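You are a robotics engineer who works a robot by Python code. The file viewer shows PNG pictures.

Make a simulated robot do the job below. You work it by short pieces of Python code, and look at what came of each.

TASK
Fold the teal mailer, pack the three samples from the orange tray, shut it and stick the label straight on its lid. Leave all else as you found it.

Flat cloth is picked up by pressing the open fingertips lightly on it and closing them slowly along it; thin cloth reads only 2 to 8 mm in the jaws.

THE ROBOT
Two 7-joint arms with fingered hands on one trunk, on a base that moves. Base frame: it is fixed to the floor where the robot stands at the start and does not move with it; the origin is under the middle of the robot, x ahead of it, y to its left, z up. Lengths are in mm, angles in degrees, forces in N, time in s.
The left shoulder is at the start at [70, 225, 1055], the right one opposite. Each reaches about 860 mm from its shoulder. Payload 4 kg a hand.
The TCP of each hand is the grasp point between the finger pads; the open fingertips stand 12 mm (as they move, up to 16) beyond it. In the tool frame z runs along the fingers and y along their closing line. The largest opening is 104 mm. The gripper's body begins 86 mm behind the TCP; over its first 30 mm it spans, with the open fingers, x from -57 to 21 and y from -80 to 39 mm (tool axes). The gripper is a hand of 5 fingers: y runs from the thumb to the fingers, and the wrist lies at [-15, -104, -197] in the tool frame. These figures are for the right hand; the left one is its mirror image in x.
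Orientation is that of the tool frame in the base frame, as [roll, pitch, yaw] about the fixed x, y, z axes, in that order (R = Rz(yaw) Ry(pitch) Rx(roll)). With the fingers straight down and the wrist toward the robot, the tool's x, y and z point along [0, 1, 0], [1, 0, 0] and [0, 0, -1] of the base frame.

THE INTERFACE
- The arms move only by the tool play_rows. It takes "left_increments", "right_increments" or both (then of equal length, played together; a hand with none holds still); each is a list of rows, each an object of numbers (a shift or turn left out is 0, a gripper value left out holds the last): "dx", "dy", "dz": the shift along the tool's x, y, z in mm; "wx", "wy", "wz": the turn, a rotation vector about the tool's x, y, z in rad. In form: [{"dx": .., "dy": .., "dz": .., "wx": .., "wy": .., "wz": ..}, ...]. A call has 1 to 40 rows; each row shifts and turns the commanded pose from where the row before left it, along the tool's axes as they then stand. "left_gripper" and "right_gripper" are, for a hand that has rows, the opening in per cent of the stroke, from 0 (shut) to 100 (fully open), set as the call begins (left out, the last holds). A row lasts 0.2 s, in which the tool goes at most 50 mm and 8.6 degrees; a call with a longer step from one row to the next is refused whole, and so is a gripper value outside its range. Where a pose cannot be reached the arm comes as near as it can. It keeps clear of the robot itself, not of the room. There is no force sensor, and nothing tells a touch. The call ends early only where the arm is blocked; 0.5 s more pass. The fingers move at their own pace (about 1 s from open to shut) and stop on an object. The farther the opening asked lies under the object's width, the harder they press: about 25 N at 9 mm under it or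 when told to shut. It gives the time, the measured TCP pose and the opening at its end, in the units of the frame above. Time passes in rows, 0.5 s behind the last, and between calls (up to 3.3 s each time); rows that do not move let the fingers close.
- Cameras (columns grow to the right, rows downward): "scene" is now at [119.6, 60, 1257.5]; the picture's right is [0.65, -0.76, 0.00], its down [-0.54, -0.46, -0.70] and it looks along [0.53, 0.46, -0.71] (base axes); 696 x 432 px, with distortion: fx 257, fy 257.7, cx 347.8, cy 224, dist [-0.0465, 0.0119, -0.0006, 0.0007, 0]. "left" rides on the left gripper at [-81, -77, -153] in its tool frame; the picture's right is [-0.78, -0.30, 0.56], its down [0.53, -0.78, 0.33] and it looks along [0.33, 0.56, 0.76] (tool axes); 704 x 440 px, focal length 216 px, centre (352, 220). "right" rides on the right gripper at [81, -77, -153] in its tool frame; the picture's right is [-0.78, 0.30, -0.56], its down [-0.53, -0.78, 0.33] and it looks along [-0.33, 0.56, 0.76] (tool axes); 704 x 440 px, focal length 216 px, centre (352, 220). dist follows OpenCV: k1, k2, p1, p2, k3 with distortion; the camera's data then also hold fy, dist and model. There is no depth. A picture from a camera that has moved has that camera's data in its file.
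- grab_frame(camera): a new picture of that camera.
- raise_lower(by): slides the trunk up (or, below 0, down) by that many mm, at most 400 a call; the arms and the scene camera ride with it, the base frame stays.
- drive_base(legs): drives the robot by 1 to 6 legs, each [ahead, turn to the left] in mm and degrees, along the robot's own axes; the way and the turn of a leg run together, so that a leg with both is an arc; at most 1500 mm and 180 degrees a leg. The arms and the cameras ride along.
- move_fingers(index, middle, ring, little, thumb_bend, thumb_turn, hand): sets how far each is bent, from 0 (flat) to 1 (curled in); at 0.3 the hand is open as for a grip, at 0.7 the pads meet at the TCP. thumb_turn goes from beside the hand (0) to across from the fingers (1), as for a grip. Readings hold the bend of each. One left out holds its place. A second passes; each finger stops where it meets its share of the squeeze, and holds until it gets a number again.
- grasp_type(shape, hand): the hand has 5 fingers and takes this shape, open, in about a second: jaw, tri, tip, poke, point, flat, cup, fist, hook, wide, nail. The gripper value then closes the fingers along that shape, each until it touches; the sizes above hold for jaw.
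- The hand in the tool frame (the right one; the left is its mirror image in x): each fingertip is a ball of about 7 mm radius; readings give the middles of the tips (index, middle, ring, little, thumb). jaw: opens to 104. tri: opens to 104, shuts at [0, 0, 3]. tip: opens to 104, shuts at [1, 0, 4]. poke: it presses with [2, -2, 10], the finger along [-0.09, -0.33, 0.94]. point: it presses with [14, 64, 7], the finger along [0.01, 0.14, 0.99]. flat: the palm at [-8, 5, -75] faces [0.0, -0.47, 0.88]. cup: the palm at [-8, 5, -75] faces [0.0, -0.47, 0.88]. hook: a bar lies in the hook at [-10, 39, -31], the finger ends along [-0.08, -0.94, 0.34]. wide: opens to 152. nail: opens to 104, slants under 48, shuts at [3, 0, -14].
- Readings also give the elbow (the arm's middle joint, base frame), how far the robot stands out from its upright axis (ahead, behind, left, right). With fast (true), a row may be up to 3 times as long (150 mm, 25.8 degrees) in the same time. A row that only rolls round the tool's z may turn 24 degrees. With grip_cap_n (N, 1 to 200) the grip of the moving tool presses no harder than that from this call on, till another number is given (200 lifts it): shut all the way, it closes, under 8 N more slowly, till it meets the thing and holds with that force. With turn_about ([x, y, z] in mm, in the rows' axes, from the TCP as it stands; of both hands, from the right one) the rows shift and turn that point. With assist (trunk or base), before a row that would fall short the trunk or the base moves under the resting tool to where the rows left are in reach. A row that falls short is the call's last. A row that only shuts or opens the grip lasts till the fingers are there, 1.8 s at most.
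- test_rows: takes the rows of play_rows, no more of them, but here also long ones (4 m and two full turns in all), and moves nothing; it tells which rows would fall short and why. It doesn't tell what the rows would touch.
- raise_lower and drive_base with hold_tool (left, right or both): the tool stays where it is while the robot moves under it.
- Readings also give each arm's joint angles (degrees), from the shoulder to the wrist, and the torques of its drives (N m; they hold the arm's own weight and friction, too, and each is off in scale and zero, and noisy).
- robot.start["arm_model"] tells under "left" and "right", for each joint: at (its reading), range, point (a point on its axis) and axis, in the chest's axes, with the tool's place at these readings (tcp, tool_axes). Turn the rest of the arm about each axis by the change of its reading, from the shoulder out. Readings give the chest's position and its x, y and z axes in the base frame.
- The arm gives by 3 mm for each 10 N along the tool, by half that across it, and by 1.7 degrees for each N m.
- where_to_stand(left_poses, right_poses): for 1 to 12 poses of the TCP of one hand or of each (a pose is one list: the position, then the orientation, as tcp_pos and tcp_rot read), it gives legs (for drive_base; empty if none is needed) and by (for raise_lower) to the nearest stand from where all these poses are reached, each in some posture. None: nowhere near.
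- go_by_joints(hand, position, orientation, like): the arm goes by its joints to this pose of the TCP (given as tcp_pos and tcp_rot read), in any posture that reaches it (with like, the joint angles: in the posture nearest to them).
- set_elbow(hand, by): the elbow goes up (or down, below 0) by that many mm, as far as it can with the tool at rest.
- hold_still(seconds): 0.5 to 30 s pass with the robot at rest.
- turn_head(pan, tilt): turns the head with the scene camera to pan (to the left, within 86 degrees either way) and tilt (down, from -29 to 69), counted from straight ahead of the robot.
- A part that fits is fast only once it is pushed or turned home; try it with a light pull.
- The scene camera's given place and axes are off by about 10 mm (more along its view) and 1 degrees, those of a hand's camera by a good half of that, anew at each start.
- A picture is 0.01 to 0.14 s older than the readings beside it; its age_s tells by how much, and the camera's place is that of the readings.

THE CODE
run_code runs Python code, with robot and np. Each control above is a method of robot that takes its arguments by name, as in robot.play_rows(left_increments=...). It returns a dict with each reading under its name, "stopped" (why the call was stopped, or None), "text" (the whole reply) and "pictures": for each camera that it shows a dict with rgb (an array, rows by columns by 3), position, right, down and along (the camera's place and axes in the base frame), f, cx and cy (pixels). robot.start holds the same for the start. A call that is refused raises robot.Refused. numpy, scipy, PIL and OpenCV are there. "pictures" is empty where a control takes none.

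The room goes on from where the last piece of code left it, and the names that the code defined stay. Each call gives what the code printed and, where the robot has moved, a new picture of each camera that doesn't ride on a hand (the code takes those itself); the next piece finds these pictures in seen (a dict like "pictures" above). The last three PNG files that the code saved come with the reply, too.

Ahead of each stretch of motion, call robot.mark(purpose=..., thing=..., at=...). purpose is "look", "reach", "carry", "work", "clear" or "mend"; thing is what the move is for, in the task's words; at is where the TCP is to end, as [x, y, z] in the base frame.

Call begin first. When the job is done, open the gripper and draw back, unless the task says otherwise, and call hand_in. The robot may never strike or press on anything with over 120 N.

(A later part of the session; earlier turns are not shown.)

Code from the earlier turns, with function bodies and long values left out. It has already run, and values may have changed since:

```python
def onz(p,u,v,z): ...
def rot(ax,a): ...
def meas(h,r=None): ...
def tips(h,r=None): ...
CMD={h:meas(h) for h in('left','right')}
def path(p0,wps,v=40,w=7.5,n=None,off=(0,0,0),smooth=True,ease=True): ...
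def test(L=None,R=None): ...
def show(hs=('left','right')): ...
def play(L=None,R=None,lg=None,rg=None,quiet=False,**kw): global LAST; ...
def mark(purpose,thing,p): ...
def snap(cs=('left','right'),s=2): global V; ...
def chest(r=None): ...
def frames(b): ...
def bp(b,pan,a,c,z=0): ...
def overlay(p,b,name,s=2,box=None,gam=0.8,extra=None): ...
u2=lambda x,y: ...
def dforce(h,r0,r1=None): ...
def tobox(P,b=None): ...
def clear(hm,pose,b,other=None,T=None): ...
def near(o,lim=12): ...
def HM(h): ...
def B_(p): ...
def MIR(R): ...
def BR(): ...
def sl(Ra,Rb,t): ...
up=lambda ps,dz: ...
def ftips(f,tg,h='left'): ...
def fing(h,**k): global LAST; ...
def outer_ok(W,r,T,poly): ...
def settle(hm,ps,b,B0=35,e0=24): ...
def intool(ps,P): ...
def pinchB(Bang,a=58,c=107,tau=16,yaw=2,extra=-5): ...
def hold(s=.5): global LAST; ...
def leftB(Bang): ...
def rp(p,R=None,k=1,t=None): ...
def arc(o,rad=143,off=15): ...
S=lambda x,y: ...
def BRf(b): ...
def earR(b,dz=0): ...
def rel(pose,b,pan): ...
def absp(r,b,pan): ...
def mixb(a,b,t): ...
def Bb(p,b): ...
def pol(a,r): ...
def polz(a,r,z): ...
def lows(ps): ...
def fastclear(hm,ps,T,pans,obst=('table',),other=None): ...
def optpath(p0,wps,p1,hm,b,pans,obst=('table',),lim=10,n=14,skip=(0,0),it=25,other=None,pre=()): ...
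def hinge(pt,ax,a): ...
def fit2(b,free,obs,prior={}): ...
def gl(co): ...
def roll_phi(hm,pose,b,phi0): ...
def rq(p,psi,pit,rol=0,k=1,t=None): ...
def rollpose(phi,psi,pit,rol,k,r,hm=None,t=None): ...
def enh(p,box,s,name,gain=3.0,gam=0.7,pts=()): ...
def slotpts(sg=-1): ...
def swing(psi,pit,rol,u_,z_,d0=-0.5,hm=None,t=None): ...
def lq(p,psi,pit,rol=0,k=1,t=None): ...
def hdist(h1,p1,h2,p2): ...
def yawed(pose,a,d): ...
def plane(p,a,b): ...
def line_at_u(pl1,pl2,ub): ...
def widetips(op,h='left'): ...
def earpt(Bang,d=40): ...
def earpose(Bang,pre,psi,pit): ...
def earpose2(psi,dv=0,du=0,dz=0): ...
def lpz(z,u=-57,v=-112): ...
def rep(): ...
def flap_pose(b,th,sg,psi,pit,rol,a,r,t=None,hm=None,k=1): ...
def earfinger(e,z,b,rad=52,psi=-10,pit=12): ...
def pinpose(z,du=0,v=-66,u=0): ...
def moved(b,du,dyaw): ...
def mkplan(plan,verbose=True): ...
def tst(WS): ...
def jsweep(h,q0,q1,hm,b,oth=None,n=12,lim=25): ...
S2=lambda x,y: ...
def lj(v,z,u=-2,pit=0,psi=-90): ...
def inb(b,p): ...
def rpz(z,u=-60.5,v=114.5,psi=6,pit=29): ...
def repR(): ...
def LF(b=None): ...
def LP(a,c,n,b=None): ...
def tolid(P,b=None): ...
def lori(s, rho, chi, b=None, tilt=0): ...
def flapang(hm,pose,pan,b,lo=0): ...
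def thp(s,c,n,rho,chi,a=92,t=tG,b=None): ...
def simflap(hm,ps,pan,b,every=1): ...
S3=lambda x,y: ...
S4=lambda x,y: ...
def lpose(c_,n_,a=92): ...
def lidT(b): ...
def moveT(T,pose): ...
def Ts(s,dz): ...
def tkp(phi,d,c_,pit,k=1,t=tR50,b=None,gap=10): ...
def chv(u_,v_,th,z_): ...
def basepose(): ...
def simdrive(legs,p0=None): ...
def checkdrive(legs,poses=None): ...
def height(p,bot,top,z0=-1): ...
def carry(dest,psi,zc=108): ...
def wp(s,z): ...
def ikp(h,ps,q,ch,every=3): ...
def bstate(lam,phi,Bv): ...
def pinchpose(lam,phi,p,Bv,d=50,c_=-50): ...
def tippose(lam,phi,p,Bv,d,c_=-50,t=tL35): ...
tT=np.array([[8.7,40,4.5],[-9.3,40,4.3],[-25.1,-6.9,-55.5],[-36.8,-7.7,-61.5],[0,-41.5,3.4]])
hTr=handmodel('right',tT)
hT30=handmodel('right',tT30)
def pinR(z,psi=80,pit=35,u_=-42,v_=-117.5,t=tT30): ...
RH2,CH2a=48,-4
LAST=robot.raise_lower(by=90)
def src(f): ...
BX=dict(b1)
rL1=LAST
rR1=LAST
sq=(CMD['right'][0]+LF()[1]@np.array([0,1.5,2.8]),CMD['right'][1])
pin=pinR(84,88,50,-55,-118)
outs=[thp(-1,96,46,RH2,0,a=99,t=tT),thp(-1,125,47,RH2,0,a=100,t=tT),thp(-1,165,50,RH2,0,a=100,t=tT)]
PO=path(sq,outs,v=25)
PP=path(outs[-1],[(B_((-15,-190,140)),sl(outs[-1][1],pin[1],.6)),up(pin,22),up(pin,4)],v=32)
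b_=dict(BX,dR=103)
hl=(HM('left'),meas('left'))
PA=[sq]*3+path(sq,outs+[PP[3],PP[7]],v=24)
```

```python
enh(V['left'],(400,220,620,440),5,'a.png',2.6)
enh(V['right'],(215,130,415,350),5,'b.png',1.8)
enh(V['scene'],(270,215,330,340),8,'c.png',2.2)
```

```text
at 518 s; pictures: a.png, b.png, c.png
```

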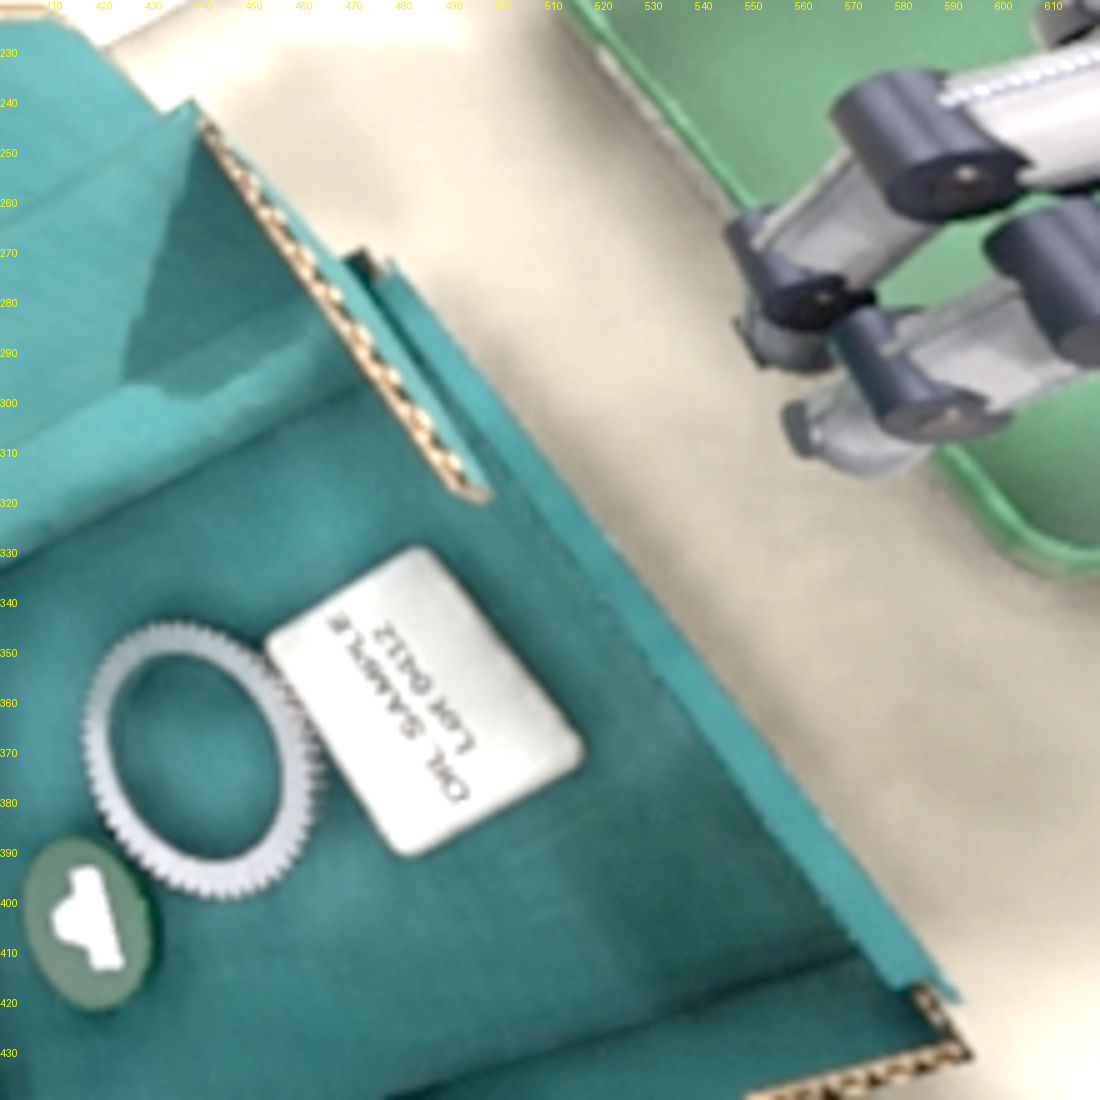

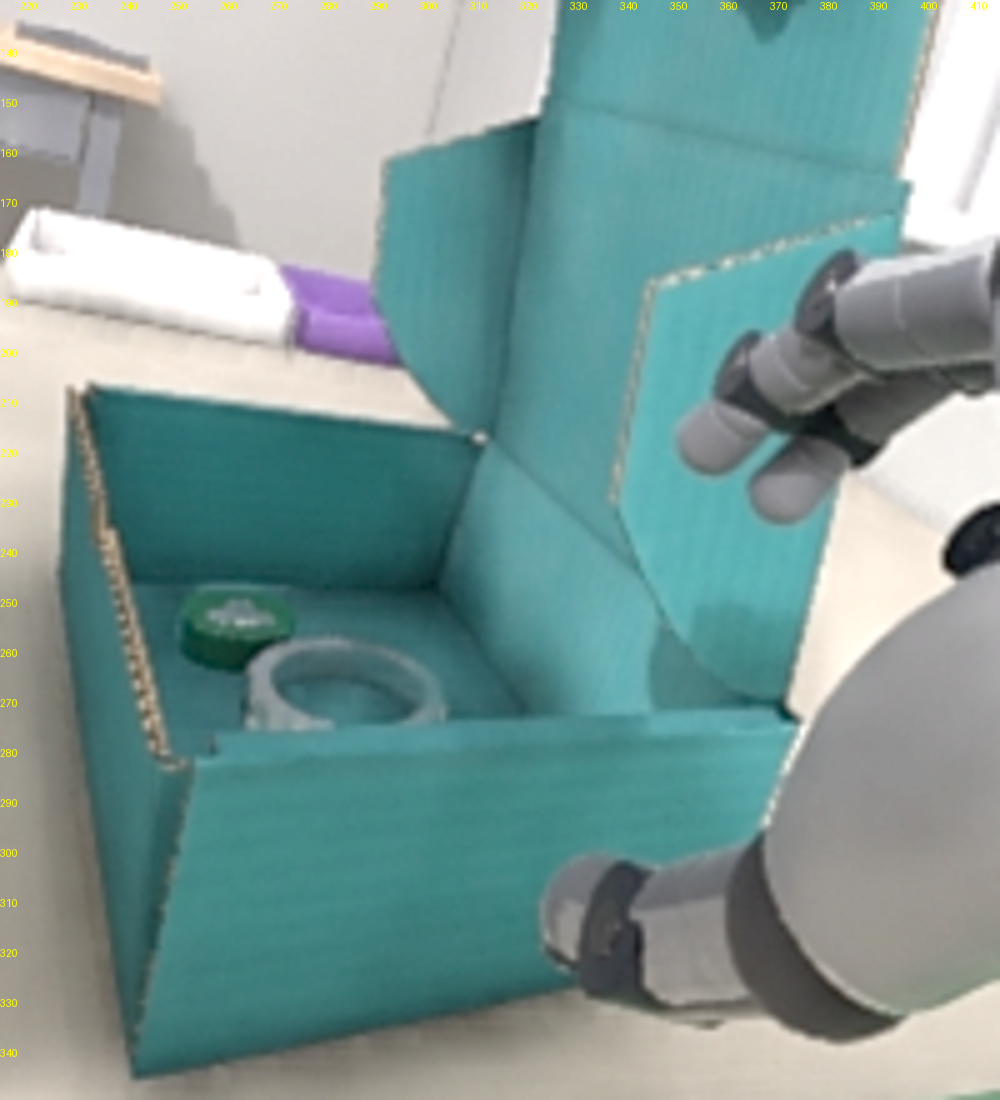

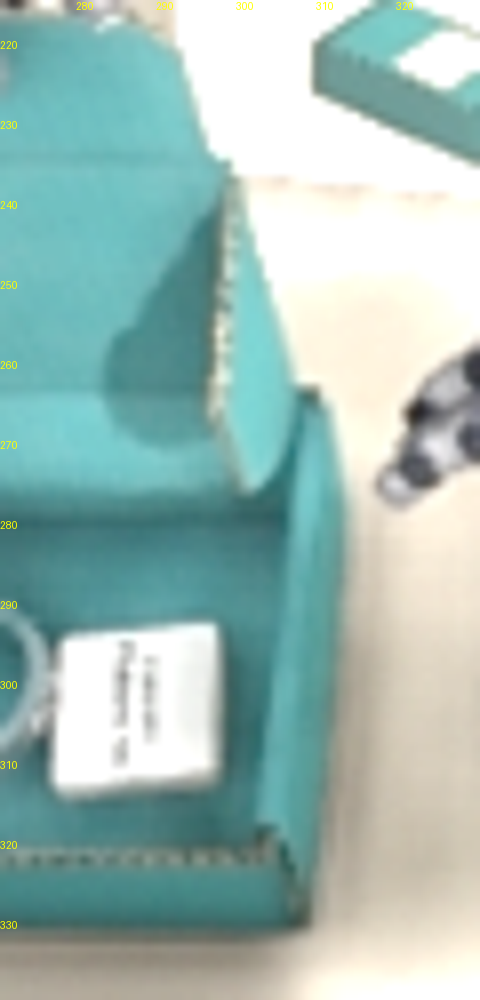

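```python
pr,pl_,sc=V['right'],V['left'],V['scene']
bl=lambda x,y:(x-1.0,y+3.0)
obs=[(pr,'dL',271,176,-1.5,(291.5,161.5)),(pr,'dL',218,176,-1.5,(289,188)),(pr,'lid',302,-109,-1.5,(395.5,166)),(pr,'dR',271,-176,-1.5,(344,186)),(pr,'dR',218,-176,-1.5,(337,230)),
(pr,'F',-152,117,-1.5,(228.3,207)),(pr,'F',-152,-117,-1.5,(247,282.5)),(pr,'oR',-77,-197,-1.5,(253,281)),(pr,'oR',77,-197,-1.5,(374.5,273.5)),(pr,'base',-78,-121,-2.5,(241,345)),(pr,'base',76,111,0,(302.3,247)),(pr,'lid',302,109,0,(323.5,149)),
(sc,'dR',271,-176,-1.5,(296+.75,266)),(sc,'dR',218,-176,-1.5,(300+.75,275.5)),(sc,'lid',302,-109,-1.5,(298+.75,234.5)),(sc,'F',-152,-117,-1.5,(303.7+.75,321.5)),(sc,'base',-78,-120,-2,(307.7+.75,330)),(sc,'oR',77,-197,-1.5,(309.3+.75,263.5)),
(pl_,'dR',271,-176,-1.5,bl(490.5,318)),(pl_,'dR',218,-176,-1.5,bl(496,319)),(pl_,'lid',302,-109,-1.5,bl(437.5,239.5)),(pl_,'F',-152,-117,-1.5,bl(592,430)),(pl_,'oR',-77,-197,-1.5,bl(590,419)),(pl_,'oR',77,-197,-1.5,bl(477,272))]
b1=fit2(dict(BX,dR=93),['u','v','yaw','B','lid','dL','F','dR'],obs)
print('flap tip outer',tobox(bp(b1,'dR',271,-176,-3)).round(1),tobox(bp(b1,'dR',156,-109,-3)).round(1),'inner wall top',tobox(bp(b1,'iR',0,-204,-3)).round(1),tobox(bp(b1,'iR',0,-204,0)).round(1),'spine',tobox(bp(b1,'sR',0,-200.5,-3)).round(1))
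print('spine pts',[tobox(onz(pl_,*bl(*q),77.)).round(1) for q in [(577.5,417.5),(520,340),(483,287),(587,415),(530,333)]])
```

```text
{'u': 44.0, 'v': -254.6, 'yaw': 6.4, 'B': 86.7, 'lid': 9.8, 'dL': 100.8, 'F': 84.8, 'dR': 92.0} res [0.  1.4 1.2 0.9 0.5 1.1 1.4 2.  2.4 0.7 1.4 1.3 0.3 0.8 0.8 1.3 0.7 0.9
 1.  1.  1.  1.1 0.4 0.7]
flap tip outer [  -2.  -107.4  184.5] [  77.6 -109.8   77.8] inner wall top [  -2.9 -110.8   75.7] [  -2.9 -113.8   75.7] spine [  -2.9 -115.8   77.1]
spine pts [array([ -76.9, -111.8,   78. ]), array([ -12. , -111.3,   78. ]), array([  52.4, -113.1,   78. ]), array([ -77.1, -119.6,   78. ]), array([  -9.8, -124.2,   78. ])]
at 518 s; pictures: none, as the robot has not moved
```

```python
BX=dict(b1);BX.update(u=44.5,tuck=2.)
pin=pinR(84,88,50,-55,-117)
PP=path(CMD['right'],[(B_((-46,-154,118)),sl(CMD['right'][1],pin[1],.75)),up(pin,18),up(pin,3)],v=26)
for g in PP: print('p',tobox(g[0]).round(),near(clear(hT30,g,BX,hl),20))
test(R=PP)
mark('reach','teal mailer: hold it down by its right wall',pin[0])
play(R=PP,rg=30,quiet=True);rR1=LAST
show(['right']);print([tobox(t).round(1) for t in tips('right')])
```

```text
p [ -26. -181.  134.] {}
p [ -35. -170.  129.] {}
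p [ -44. -157.  121.] {}
p [ -52. -142.  105.] {}
p [ -56. -135.   82.] {'eFR': (15.8, 'middleT'), 'oR': (13.3, 'indexT'), 'sR': (12.9, 'indexT'), 'iR': (13.0, 'indexT')}
p [ -56. -135.   72.] {'F': (15.0, 'indexT'), 'eFR': (5.8, 'middleT'), 'oR': (3.4, 'middleT'), 'sR': (2.8, 'indexT'), 'iR': (3.3, 'indexT')}
6 rows: every row is in reach
right fingertips at the last pose, as now bent (base frame): [[677.0, 21.0, 885.0], [694.0, 27.0, 885.0], [736.0, -38.0, 887.0], [749.0, -39.0, 890.0], [705.0, -26.0, 823.0]]
right tcp [   2.8 -393.9   71.4] err [-1.2  1.3  0.2] rot err [ 0.6 -0.1  0. ] open 32.2 tri elbow [-143. -852.  202.]
   tips [[-7.5, -378.4, 85.3], [10.1, -375.7, 87.8], [32.1, -439.5, 101.4], [43.0, -445.0, 103.1], [4.0, -406.4, 51.3]]
   q [16.7, 30.2, -51.3, 88.0, -45.1, 39.3, 72.3] tau [8.44, 2.8, 4.03, 5.78, 0.59, 0.3, 0.11]
[array([ -65.5, -117.3,   86.3]), array([ -47.7, -116.5,   88.8]), array([ -32.9, -182.4,  102.4]), array([ -22.7, -189.1,  104.1]), array([ -57.2, -146.4,   52.3])]
at 520 s; pictures: scene
```

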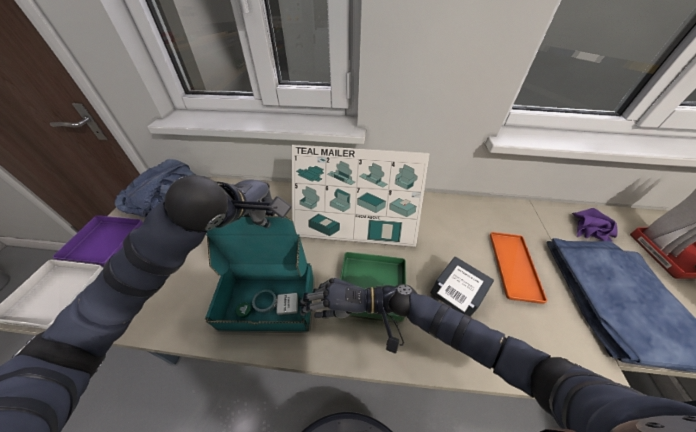

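```python
mark('work','teal mailer: hold it down by its right wall',up(pin,-7)[0])
play(R=path(CMD['right'],[up(pin,-7)],n=3),quiet=True)
print([tobox(t).round(1) for t in tips('right')]);dforce('right',rR1);dforce('left',rL1)
snap([]);overlay(V['right'],BX,'r.png',2)
```

```text
[array([ -64.8, -116.3,   81.1]), array([ -46.6, -116.3,   81. ]), array([ -32.5, -183.6,   94.6]), array([ -22.3, -190.4,   96.3]), array([ -56.7, -147.3,   44.8])]
right dF on hand [0.1 0.2 4.5] dtau [-1.54  0.98 -0.84 -2.16 -0.7  -0.2  -0.16]
left dF on hand [ 0.8 -0.6  3.4] dtau [-1.85  0.69 -0.85 -0.76  0.33 -0.53 -0.03]
at 521 s; pictures: scene, r.png
```

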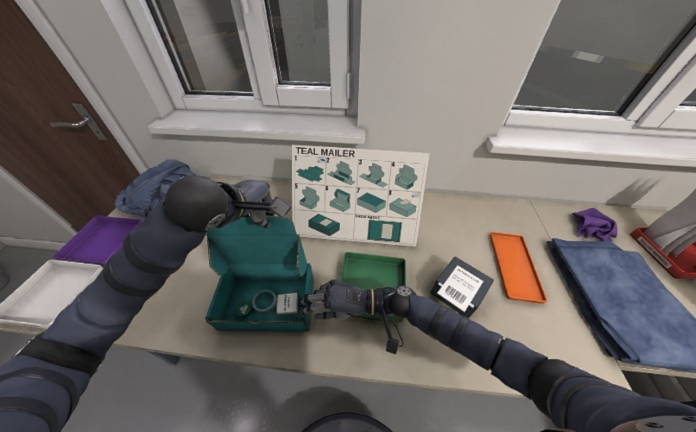

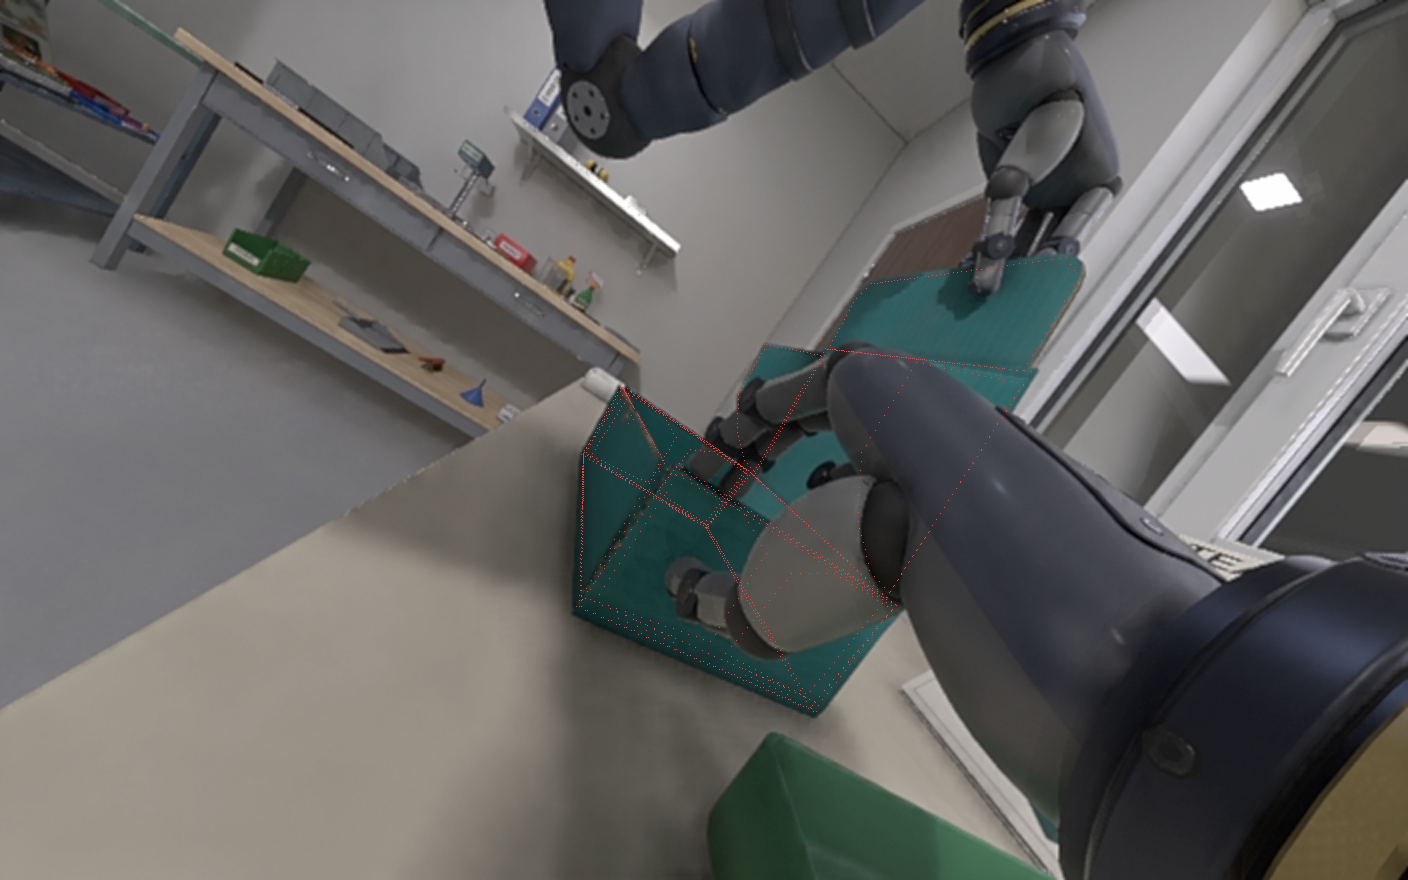

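```python
pL,RL=meas('left');RLc=CMD['left'][1]
print(LAST['left_fingertips'],LAST['left_bend'])
th=tips('left');mid_=(th[4]+th[0]*0.65+th[1]*0.35)/2
Tt=frames(BX)['tuck'];loc=(mid_-Tt[:3,3])@Tt[:3,:3];print('pinch on tuck',loc.round(1))
offL=RL.T@(mid_-pL);print(offL.round(1))
def bst(lam,phi,Bv): return dict(BX,B=Bv,lid=90+lam-Bv,tuck=phi)
def Rp(p): return BR()@rot('y',-(p-10))@BR().T@RLc
def pp(lam,phi,p,Bv,d=None):
    b=bst(lam,phi,Bv);R_=Rp(p);return (bp(b,'tuck',loc[0] if d is None else 302+d,loc[1],-1.5)-R_@offL,R_),b
print(pp(6.5,2,10,86.7)[0][0].round(1),pL.round(1),CMD['left'][0].round(1))
hLc=HM('left');hRc=(HM('right'),meas('right'))
P1=[(1,20,24,87),(-5,40,35,86.5),(-12,62,42,86),(-22,90,48,86),(-25,106,52,86)]
for k in P1:
    g,b=pp(*k);print(k,tobox(g[0]).round(1),near(clear(hLc,g,b,hRc),14))
PF=path(CMD['left'],[pp(*k)[0] for k in P1],v=10,w=4)
ikp('left',PF,LAST['left_joint angles'],chest(),3);test(L=PF)
print(near(clear(HM('right'),up(pin,-10),BX),25))
```

```text
[[-6.6, 4.5, 4.6], [9.5, 4.4, 3.3], [26.9, 4.0, -0.7], [42.6, 3.2, -13.0], [-1.6, -7.8, 3.0]] [0.7, 0.71, 0.71, 0.72, 0.69, 1.0]
pinch on tuck [351.4 -49.5  -0.4]
[-1.3 -1.7  3.6]
[ 107.4 -296.2  274.6] [ 106.3 -296.3  274.4] [ 107.6 -296.   270.6]
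(1, 20, 24, 87) [ 60.4 -48.3 273.9] {'tuck': (-2.8, 'thumbT')}
(-5, 40, 35, 86.5) [ 65.2 -48.3 267.7] {'tuck': (-2.9, 'thumbT')}
(-12, 62, 42, 86) [ 73.9 -48.3 256.1] {'tuck': (-3.0, 'thumbT')}
(-22, 90, 48, 86) [ 90.4 -48.3 235.1] {'tuck': (-3.4, 'thumbT')}
(-25, 106, 52, 86) [ 94.3 -48.3 221.1] {'tuck': (-5.1, 'thumb3')}
   (0, [45, 32, -45, 122, 24, -90, 45], 0.0, [-209, -82, 286])
   (3, [42, 36, -49, 127, 12, -80, 50], 0.0, [-235, -67, 281])
   (6, [34, 38, -51, 129, -4, -70, 55], 0.0, [-266, -66, 264])
   (9, [27, 37, -51, 124, -22, -58, 62], 0.0, [-293, -77, 241])
   (12, [21, 34, -49, 117, -38, -48, 69], 0.0, [-312, -96, 220])
   (13, [19, 33, -48, 116, -40, -46, 71], 0.0, [-316, -100, 216])
14 rows: every row is in reach
left fingertips at the last pose, as now bent (base frame): [[808.0, 133.0, 1008.0], [802.0, 148.0, 1008.0], [793.0, 163.0, 1011.0], [778.0, 174.0, 1018.0], [798.0, 135.0, 999.0]]
{'F': (10.7, 'indexT'), 'eFR': (-6.3, 'middleT'), 'oR': (-4.8, 'indexT'), 'sR': (-7.9, 'indexT'), 'iR': (-5.2, 'middleT'), 'green': (20.6, 'thumb2')}
at 521 s; pictures: scene
```

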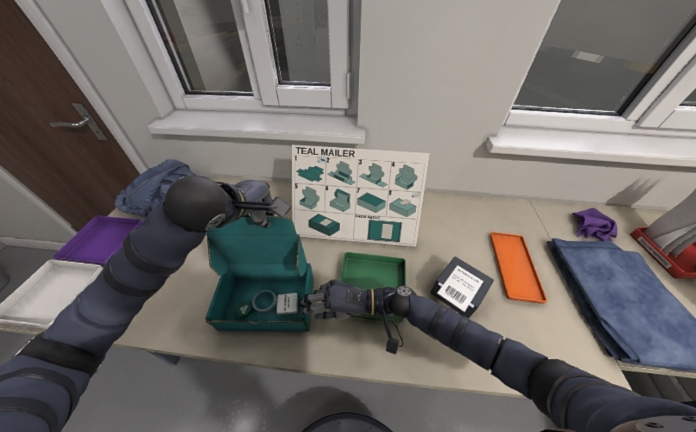

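```python
mark('work','teal mailer: fold the tuck flap',pp(*P1[-1])[0][0])
La=path(CMD['left'],[pp(*k)[0] for k in P1[:2]],v=8,w=4)
play(R=path(CMD['right'],[up(pin,-12)],n=2),L=[CMD['left']]+La,quiet=True)
print([tobox(t).round(1) for t in tips('right')[:2]]);dforce('right',rR1);dforce('left',rL1)
b=pp(*P1[1])[1];Tt=frames(b)['tuck'];print([((t-Tt[:3,3])@Tt[:3,:3]).round(1) for t in tips('left')],LAST['left_opening'],(meas('left')[0]-CMD['left'][0]).round(1))
snap([]);overlay(V['right'],b,'r.png',2);overlay(V['left'],b,'l.png',2);overlay(V['scene'],b,'scene.png',4,(130,120,400,360))
```

```text
[array([ -63. , -116.9,   79.8]), array([ -47.6, -117.8,   80.7])]
right dF on hand [ 1.3 -0.2 12.9] dtau [-4.27  2.67 -3.61 -5.46 -2.08 -0.54 -0.17]
left dF on hand [ 6.  -2.9  8.2] dtau [-6.88  2.59 -2.48 -1.95  0.8  -1.63  0.11]
[array([359. , -55.1, -10.5]), array([358.5, -37.4, -10.7]), array([363.3, -22.3, -11.3]), array([372.5,  -6.1, -14.4]), array([360.7, -49.5,   2.8])] 0.2 [-2.8 -0.9  7.7]
at 523 s; pictures: scene, r.png, l.png, scene.png
```

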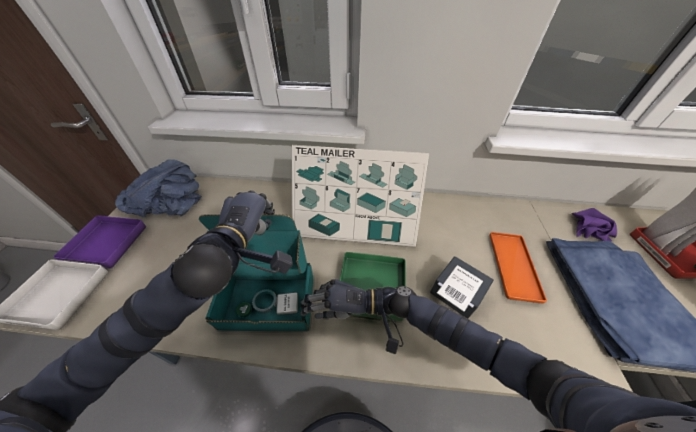

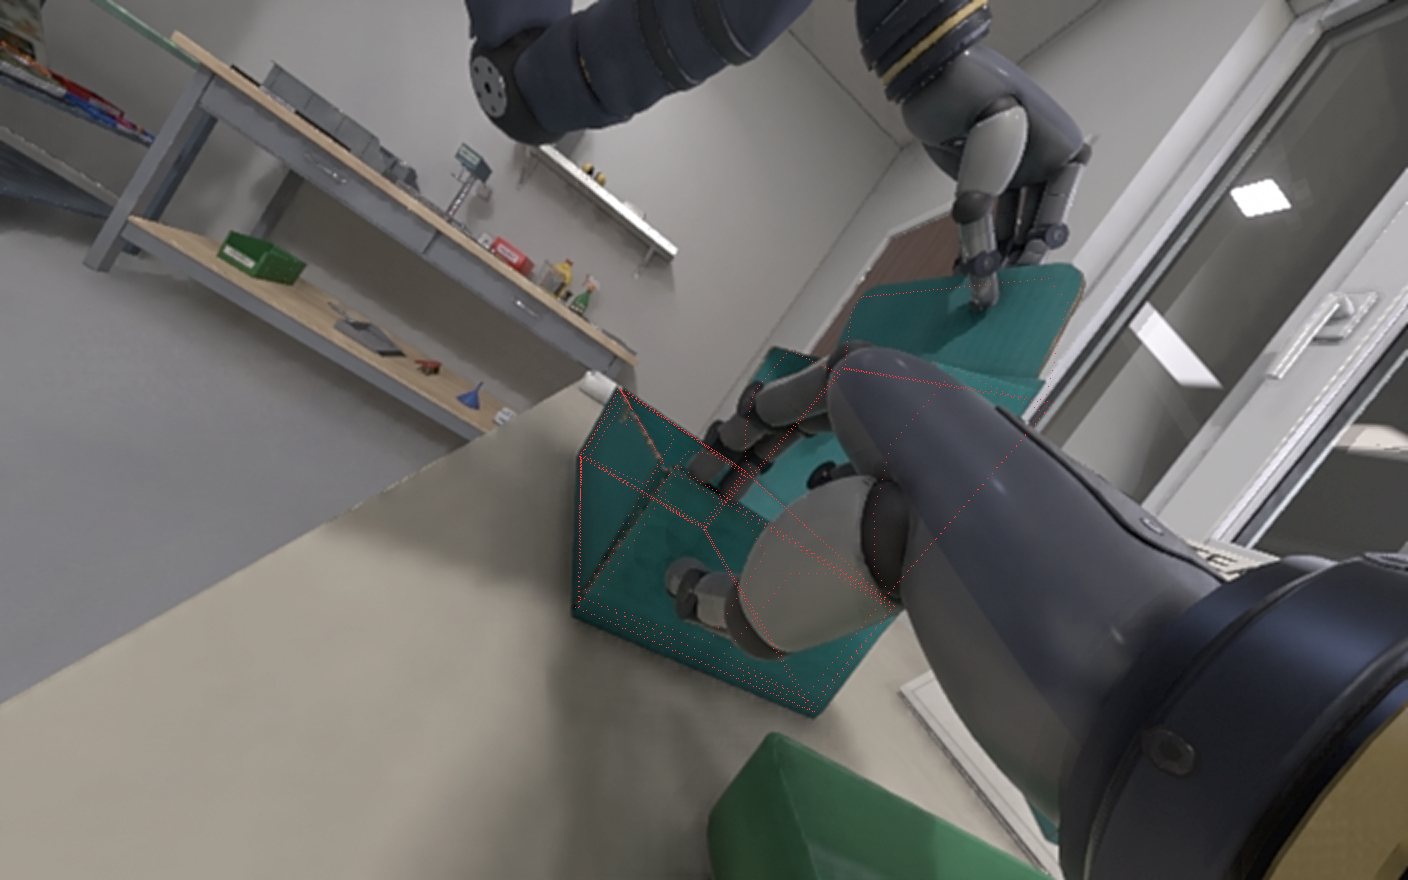

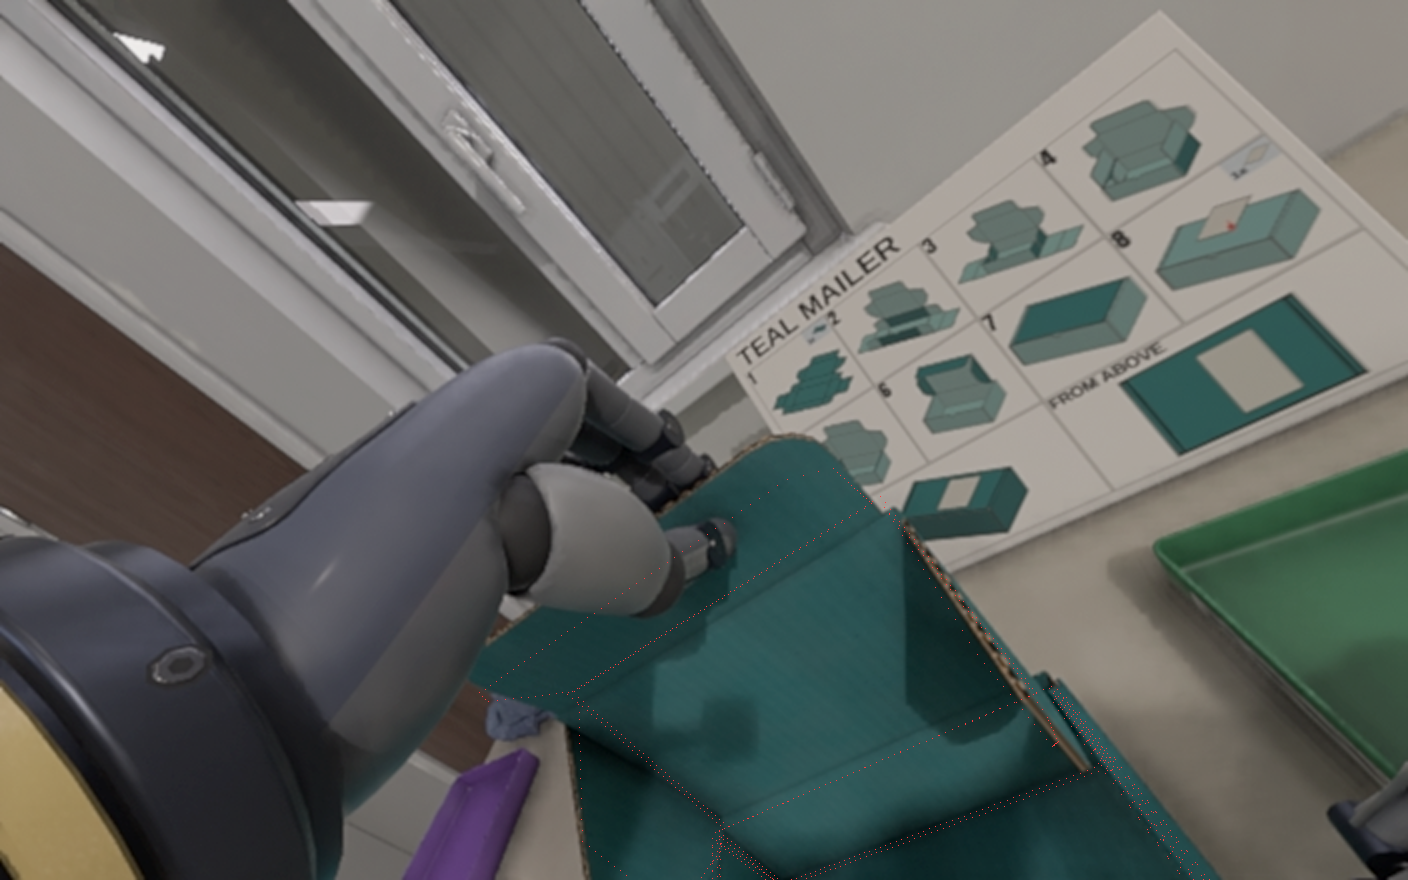

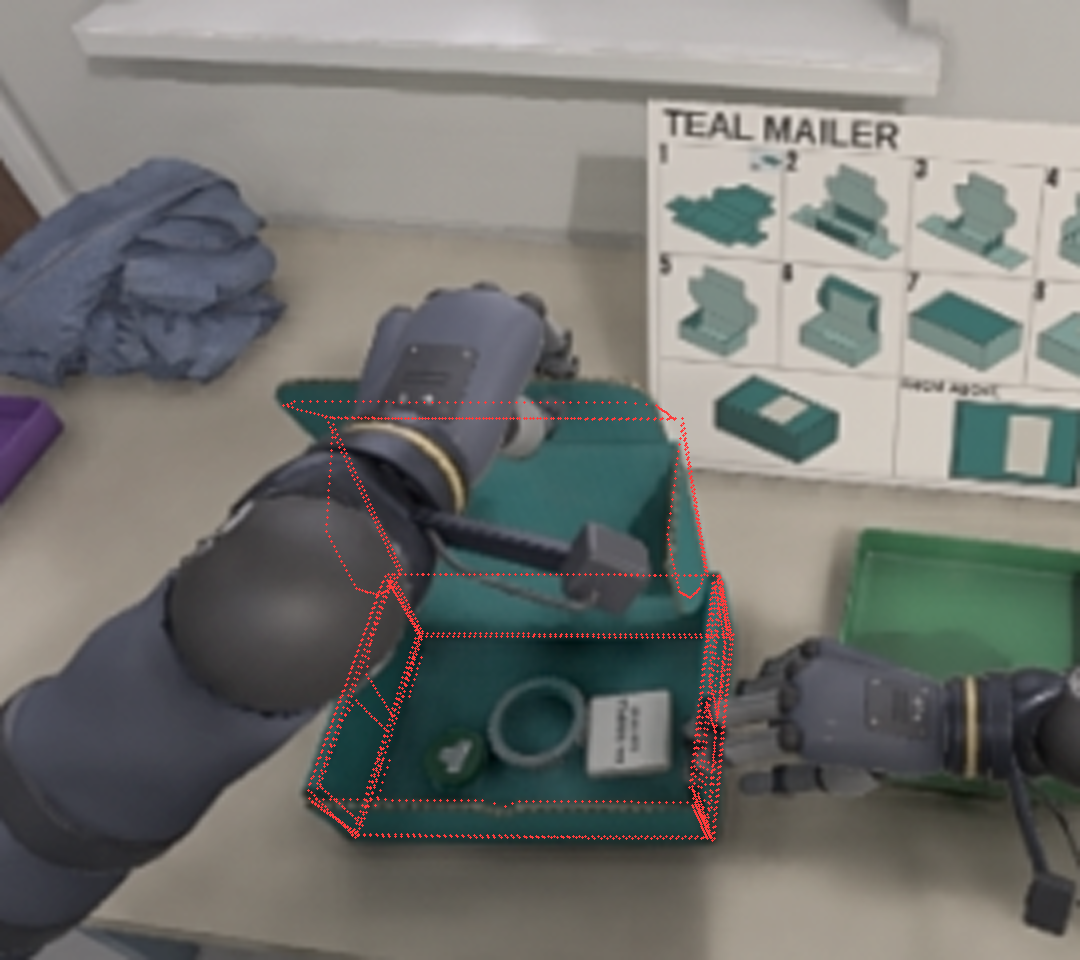

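```python
pr,pl_,sc=V['right'],V['left'],V['scene']
S5=lambda x,y:(130+(x+3+.5)/4-.5,120+(y+.5)/4-.5)
obs=[(pr,'lid',302,-109,-1.5,u2(1043,380)),(pr,'tuck',372,-90,-1.5,u2(1068,264)),(pr,'tuck',372,90,-1.5,u2(868,283)),(pr,'dL',271,176,-1.5,u2(772,347)),
(pl_,'lid',302,-109,-1.5,bl(*u2(895,509))),(pl_,'dR',218,-176,-1.5,bl(*u2(1089,771))),(pl_,'oR',77,-197,-1.5,bl(*u2(1060,680))),(pl_,'lid',153,109,0,bl(*u2(722,826))),
(sc,'lid',302,-109,-1.5,S5(675,441)),(sc,'dR',218,-176,-1.5,S5(683,612)),(sc,'tuck',372,90,-1.5,S5(287,381))]
b1=fit2(BX,['B','lid','tuck'],obs);print('lam',b1['lid']+b1['B']-90)
Tt=frames(b1)['tuck'];print([((t-Tt[:3,3])@Tt[:3,:3]).round(1) for t in tips('left')])
C_,r_,n_=HM('left');p_,R_=meas('left');Q=(p_+C_@R_.T-Tt[:3,3])@Tt[:3,:3]
for q_,rr,nn in zip(Q,r_,n_):
    if q_[0]<395: print(nn,q_.round(1),rr)
overlay(pr,b1,'r.png',2);overlay(pl_,b1,'l.png',2)
```

```text
{'B': 87.5, 'lid': 4.2, 'tuck': 14.2} res [2.7 2.5 3.4 0.6 0.6 3.  1.2 2.  0.6 1.3 0.4]
lam 1.7000000000000028
[array([353.2, -55.1,  -9.2]), array([352.7, -37.4,  -9.6]), array([357.4, -22.3,  -8.6]), array([367.2,  -6.1,  -8.5]), array([350.4, -49.5,   3.9])]
index1 [394.5 -55.6  -7.7] 9.0
index2 [394.5 -55.6  -7.7] 9.0
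index2 [389.5 -55.5  -7.9] 8.8
index2 [384.4 -55.4  -8.1] 8.6
index2 [379.4 -55.4  -8.3] 8.4
index2 [374.3 -55.3  -8.4] 8.2
index2 [369.3 -55.3  -8.6] 8.0
index3 [369.3 -55.3  -8.6] 7.5
index3 [363.9 -55.2  -8.8] 7.333333333333333
index3 [358.6 -55.2  -9. ] 7.166666666666667
indexT [353.2 -55.1  -9.2] 7.0
middle2 [392.3 -38.8 -22.3] 8.8
middle2 [386.6 -38.6 -21.3] 8.6
middle2 [380.9 -38.5 -20.4] 8.4
middle2 [375.2 -38.4 -19.4] 8.2
middle2 [369.4 -38.2 -18.5] 8.0
middle3 [369.4 -38.2 -18.5] 7.5
middle3 [363.9 -38.  -15.5] 7.333333333333333
middle3 [358.3 -37.7 -12.5] 7.166666666666667
middleT [352.7 -37.4  -9.6] 7.0
ring2 [393.1 -22.5 -23.8] 8.8
ring2 [387.8 -22.6 -22.6] 8.6
ring2 [382.5 -22.6 -21.5] 8.4
ring2 [377.2 -22.7 -20.4] 8.2
ring2 [371.9 -22.8 -19.2] 8.0
ring3 [371.9 -22.8 -19.2] 7.5
ring3 [367.1 -22.6 -15.7] 7.333333333333333
ring3 [362.3 -22.5 -12.2] 7.166666666666667
ringT [357.4 -22.3  -8.6] 7.0
little2 [393.6  -4.9  -8.2] 8.5
little2 [388.4  -5.2  -8.5] 8.25
little2 [383.1  -5.4  -8.8] 8.0
little3 [383.1  -5.4  -8.8] 7.5
little3 [377.8  -5.6  -8.7] 7.333333333333333
little3 [372.5  -5.9  -8.6] 7.166666666666667
littleT [367.2  -6.1  -8.5] 7.0
thumb1 [391.8 -47.5  41.1] 10.0
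thumb2 [391.8 -47.5  41.1] 10.0
thumb2 [387.3 -47.6  37.8] 9.833333333333334
thumb2 [382.9 -47.8  34.5] 9.666666666666666
thumb2 [378.5 -48.   31.2] 9.5
thumb2 [374.1 -48.1  27.9] 9.333333333333334
thumb2 [369.7 -48.3  24.6] 9.166666666666666
thumb2 [365.3 -48.5  21.4] 9.0
thumb3 [365.3 -48.5  21.4] 8.5
thumb3 [361.6 -48.7  17. ] 8.25
thumb3 [357.8 -49.   12.6] 8.0
thumb3 [354.1 -49.2   8.2] 7.75
thumbT [350.4 -49.5   3.9] 7.5
at 523 s; pictures: r.png, l.png
```

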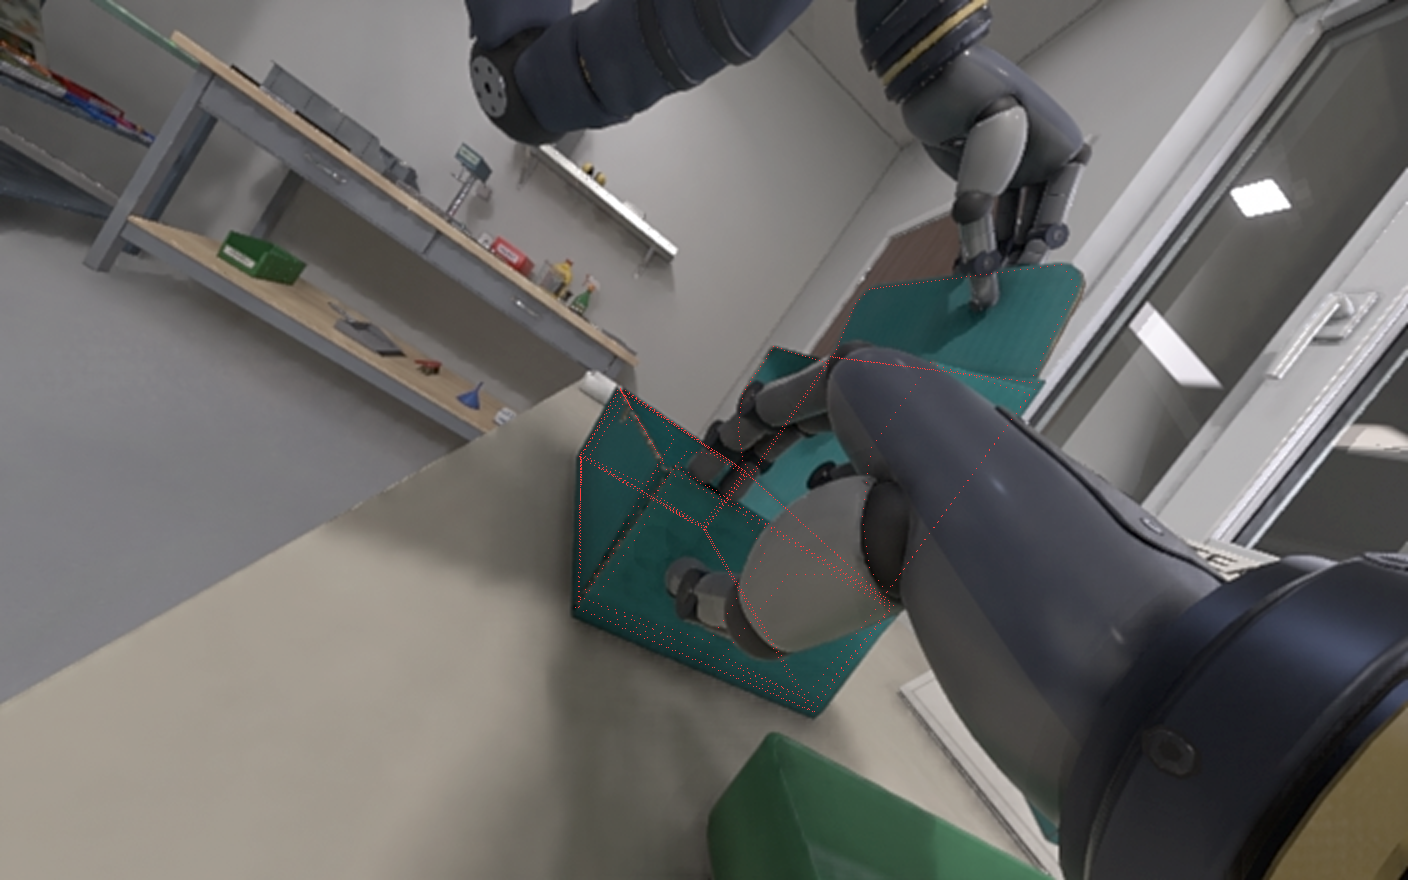

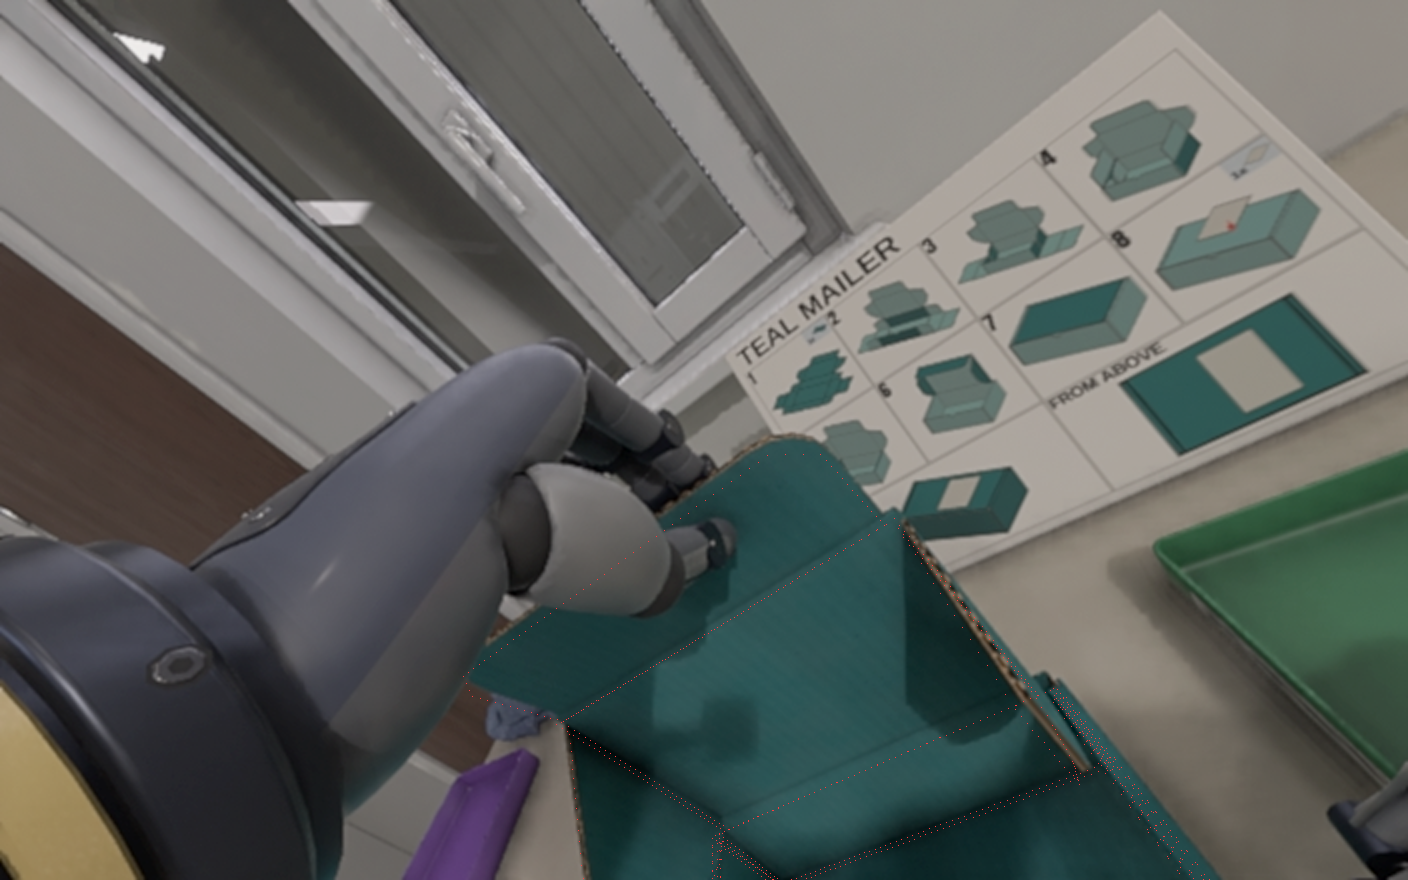

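```python
P1=[(-8,50,44,86.5),(-12,62,50,86.5)]
La=path(CMD['left'],[pp(*k)[0] for k in P1],v=6,w=3.5)
print(len(La),near(clear(hLc,La[-1],pp(*P1[-1])[1],hRc),14))
play(L=La,quiet=True)
print([tobox(t).round(1) for t in tips('right')[:2]]);dforce('right',rR1);dforce('left',rL1)
b=pp(*P1[1])[1];Tt=frames(b)['tuck'];print([((t-Tt[:3,3])@Tt[:3,:3]).round(1) for t in tips('left')],LAST['left_opening'],(meas('left')[0]-CMD['left'][0]).round(1))
snap([]);overlay(V['right'],b,'r.png',2);overlay(V['left'],b,'l.png',2);overlay(V['scene'],b,'scene.png',4,(130,120,400,360))
```

```text
6 {'tuck': (-2.9, 'thumbT')}
[array([ -63.9, -117.6,   81.2]), array([ -47.4, -118.2,   81. ])]
right dF on hand [ 1.5 -1.3 13.5] dtau [-4.94  2.1  -3.45 -5.53 -2.1  -0.55 -0.25]
left dF on hand [17.  -1.7  7.5] dtau [-9.18  1.47 -2.86 -1.06  1.14 -1.18  0.23]
[array([357.5, -54.4, -13. ]), array([357. , -36.6, -13.2]), array([361.8, -21.6, -13.8]), array([373.2,  -6.7, -14.5]), array([ 3.598e+02, -4.880e+01, -1.000e-01])] 0.2 [-2.1 -0.   7.6]
at 525 s; pictures: scene, r.png, l.png, scene.png
```

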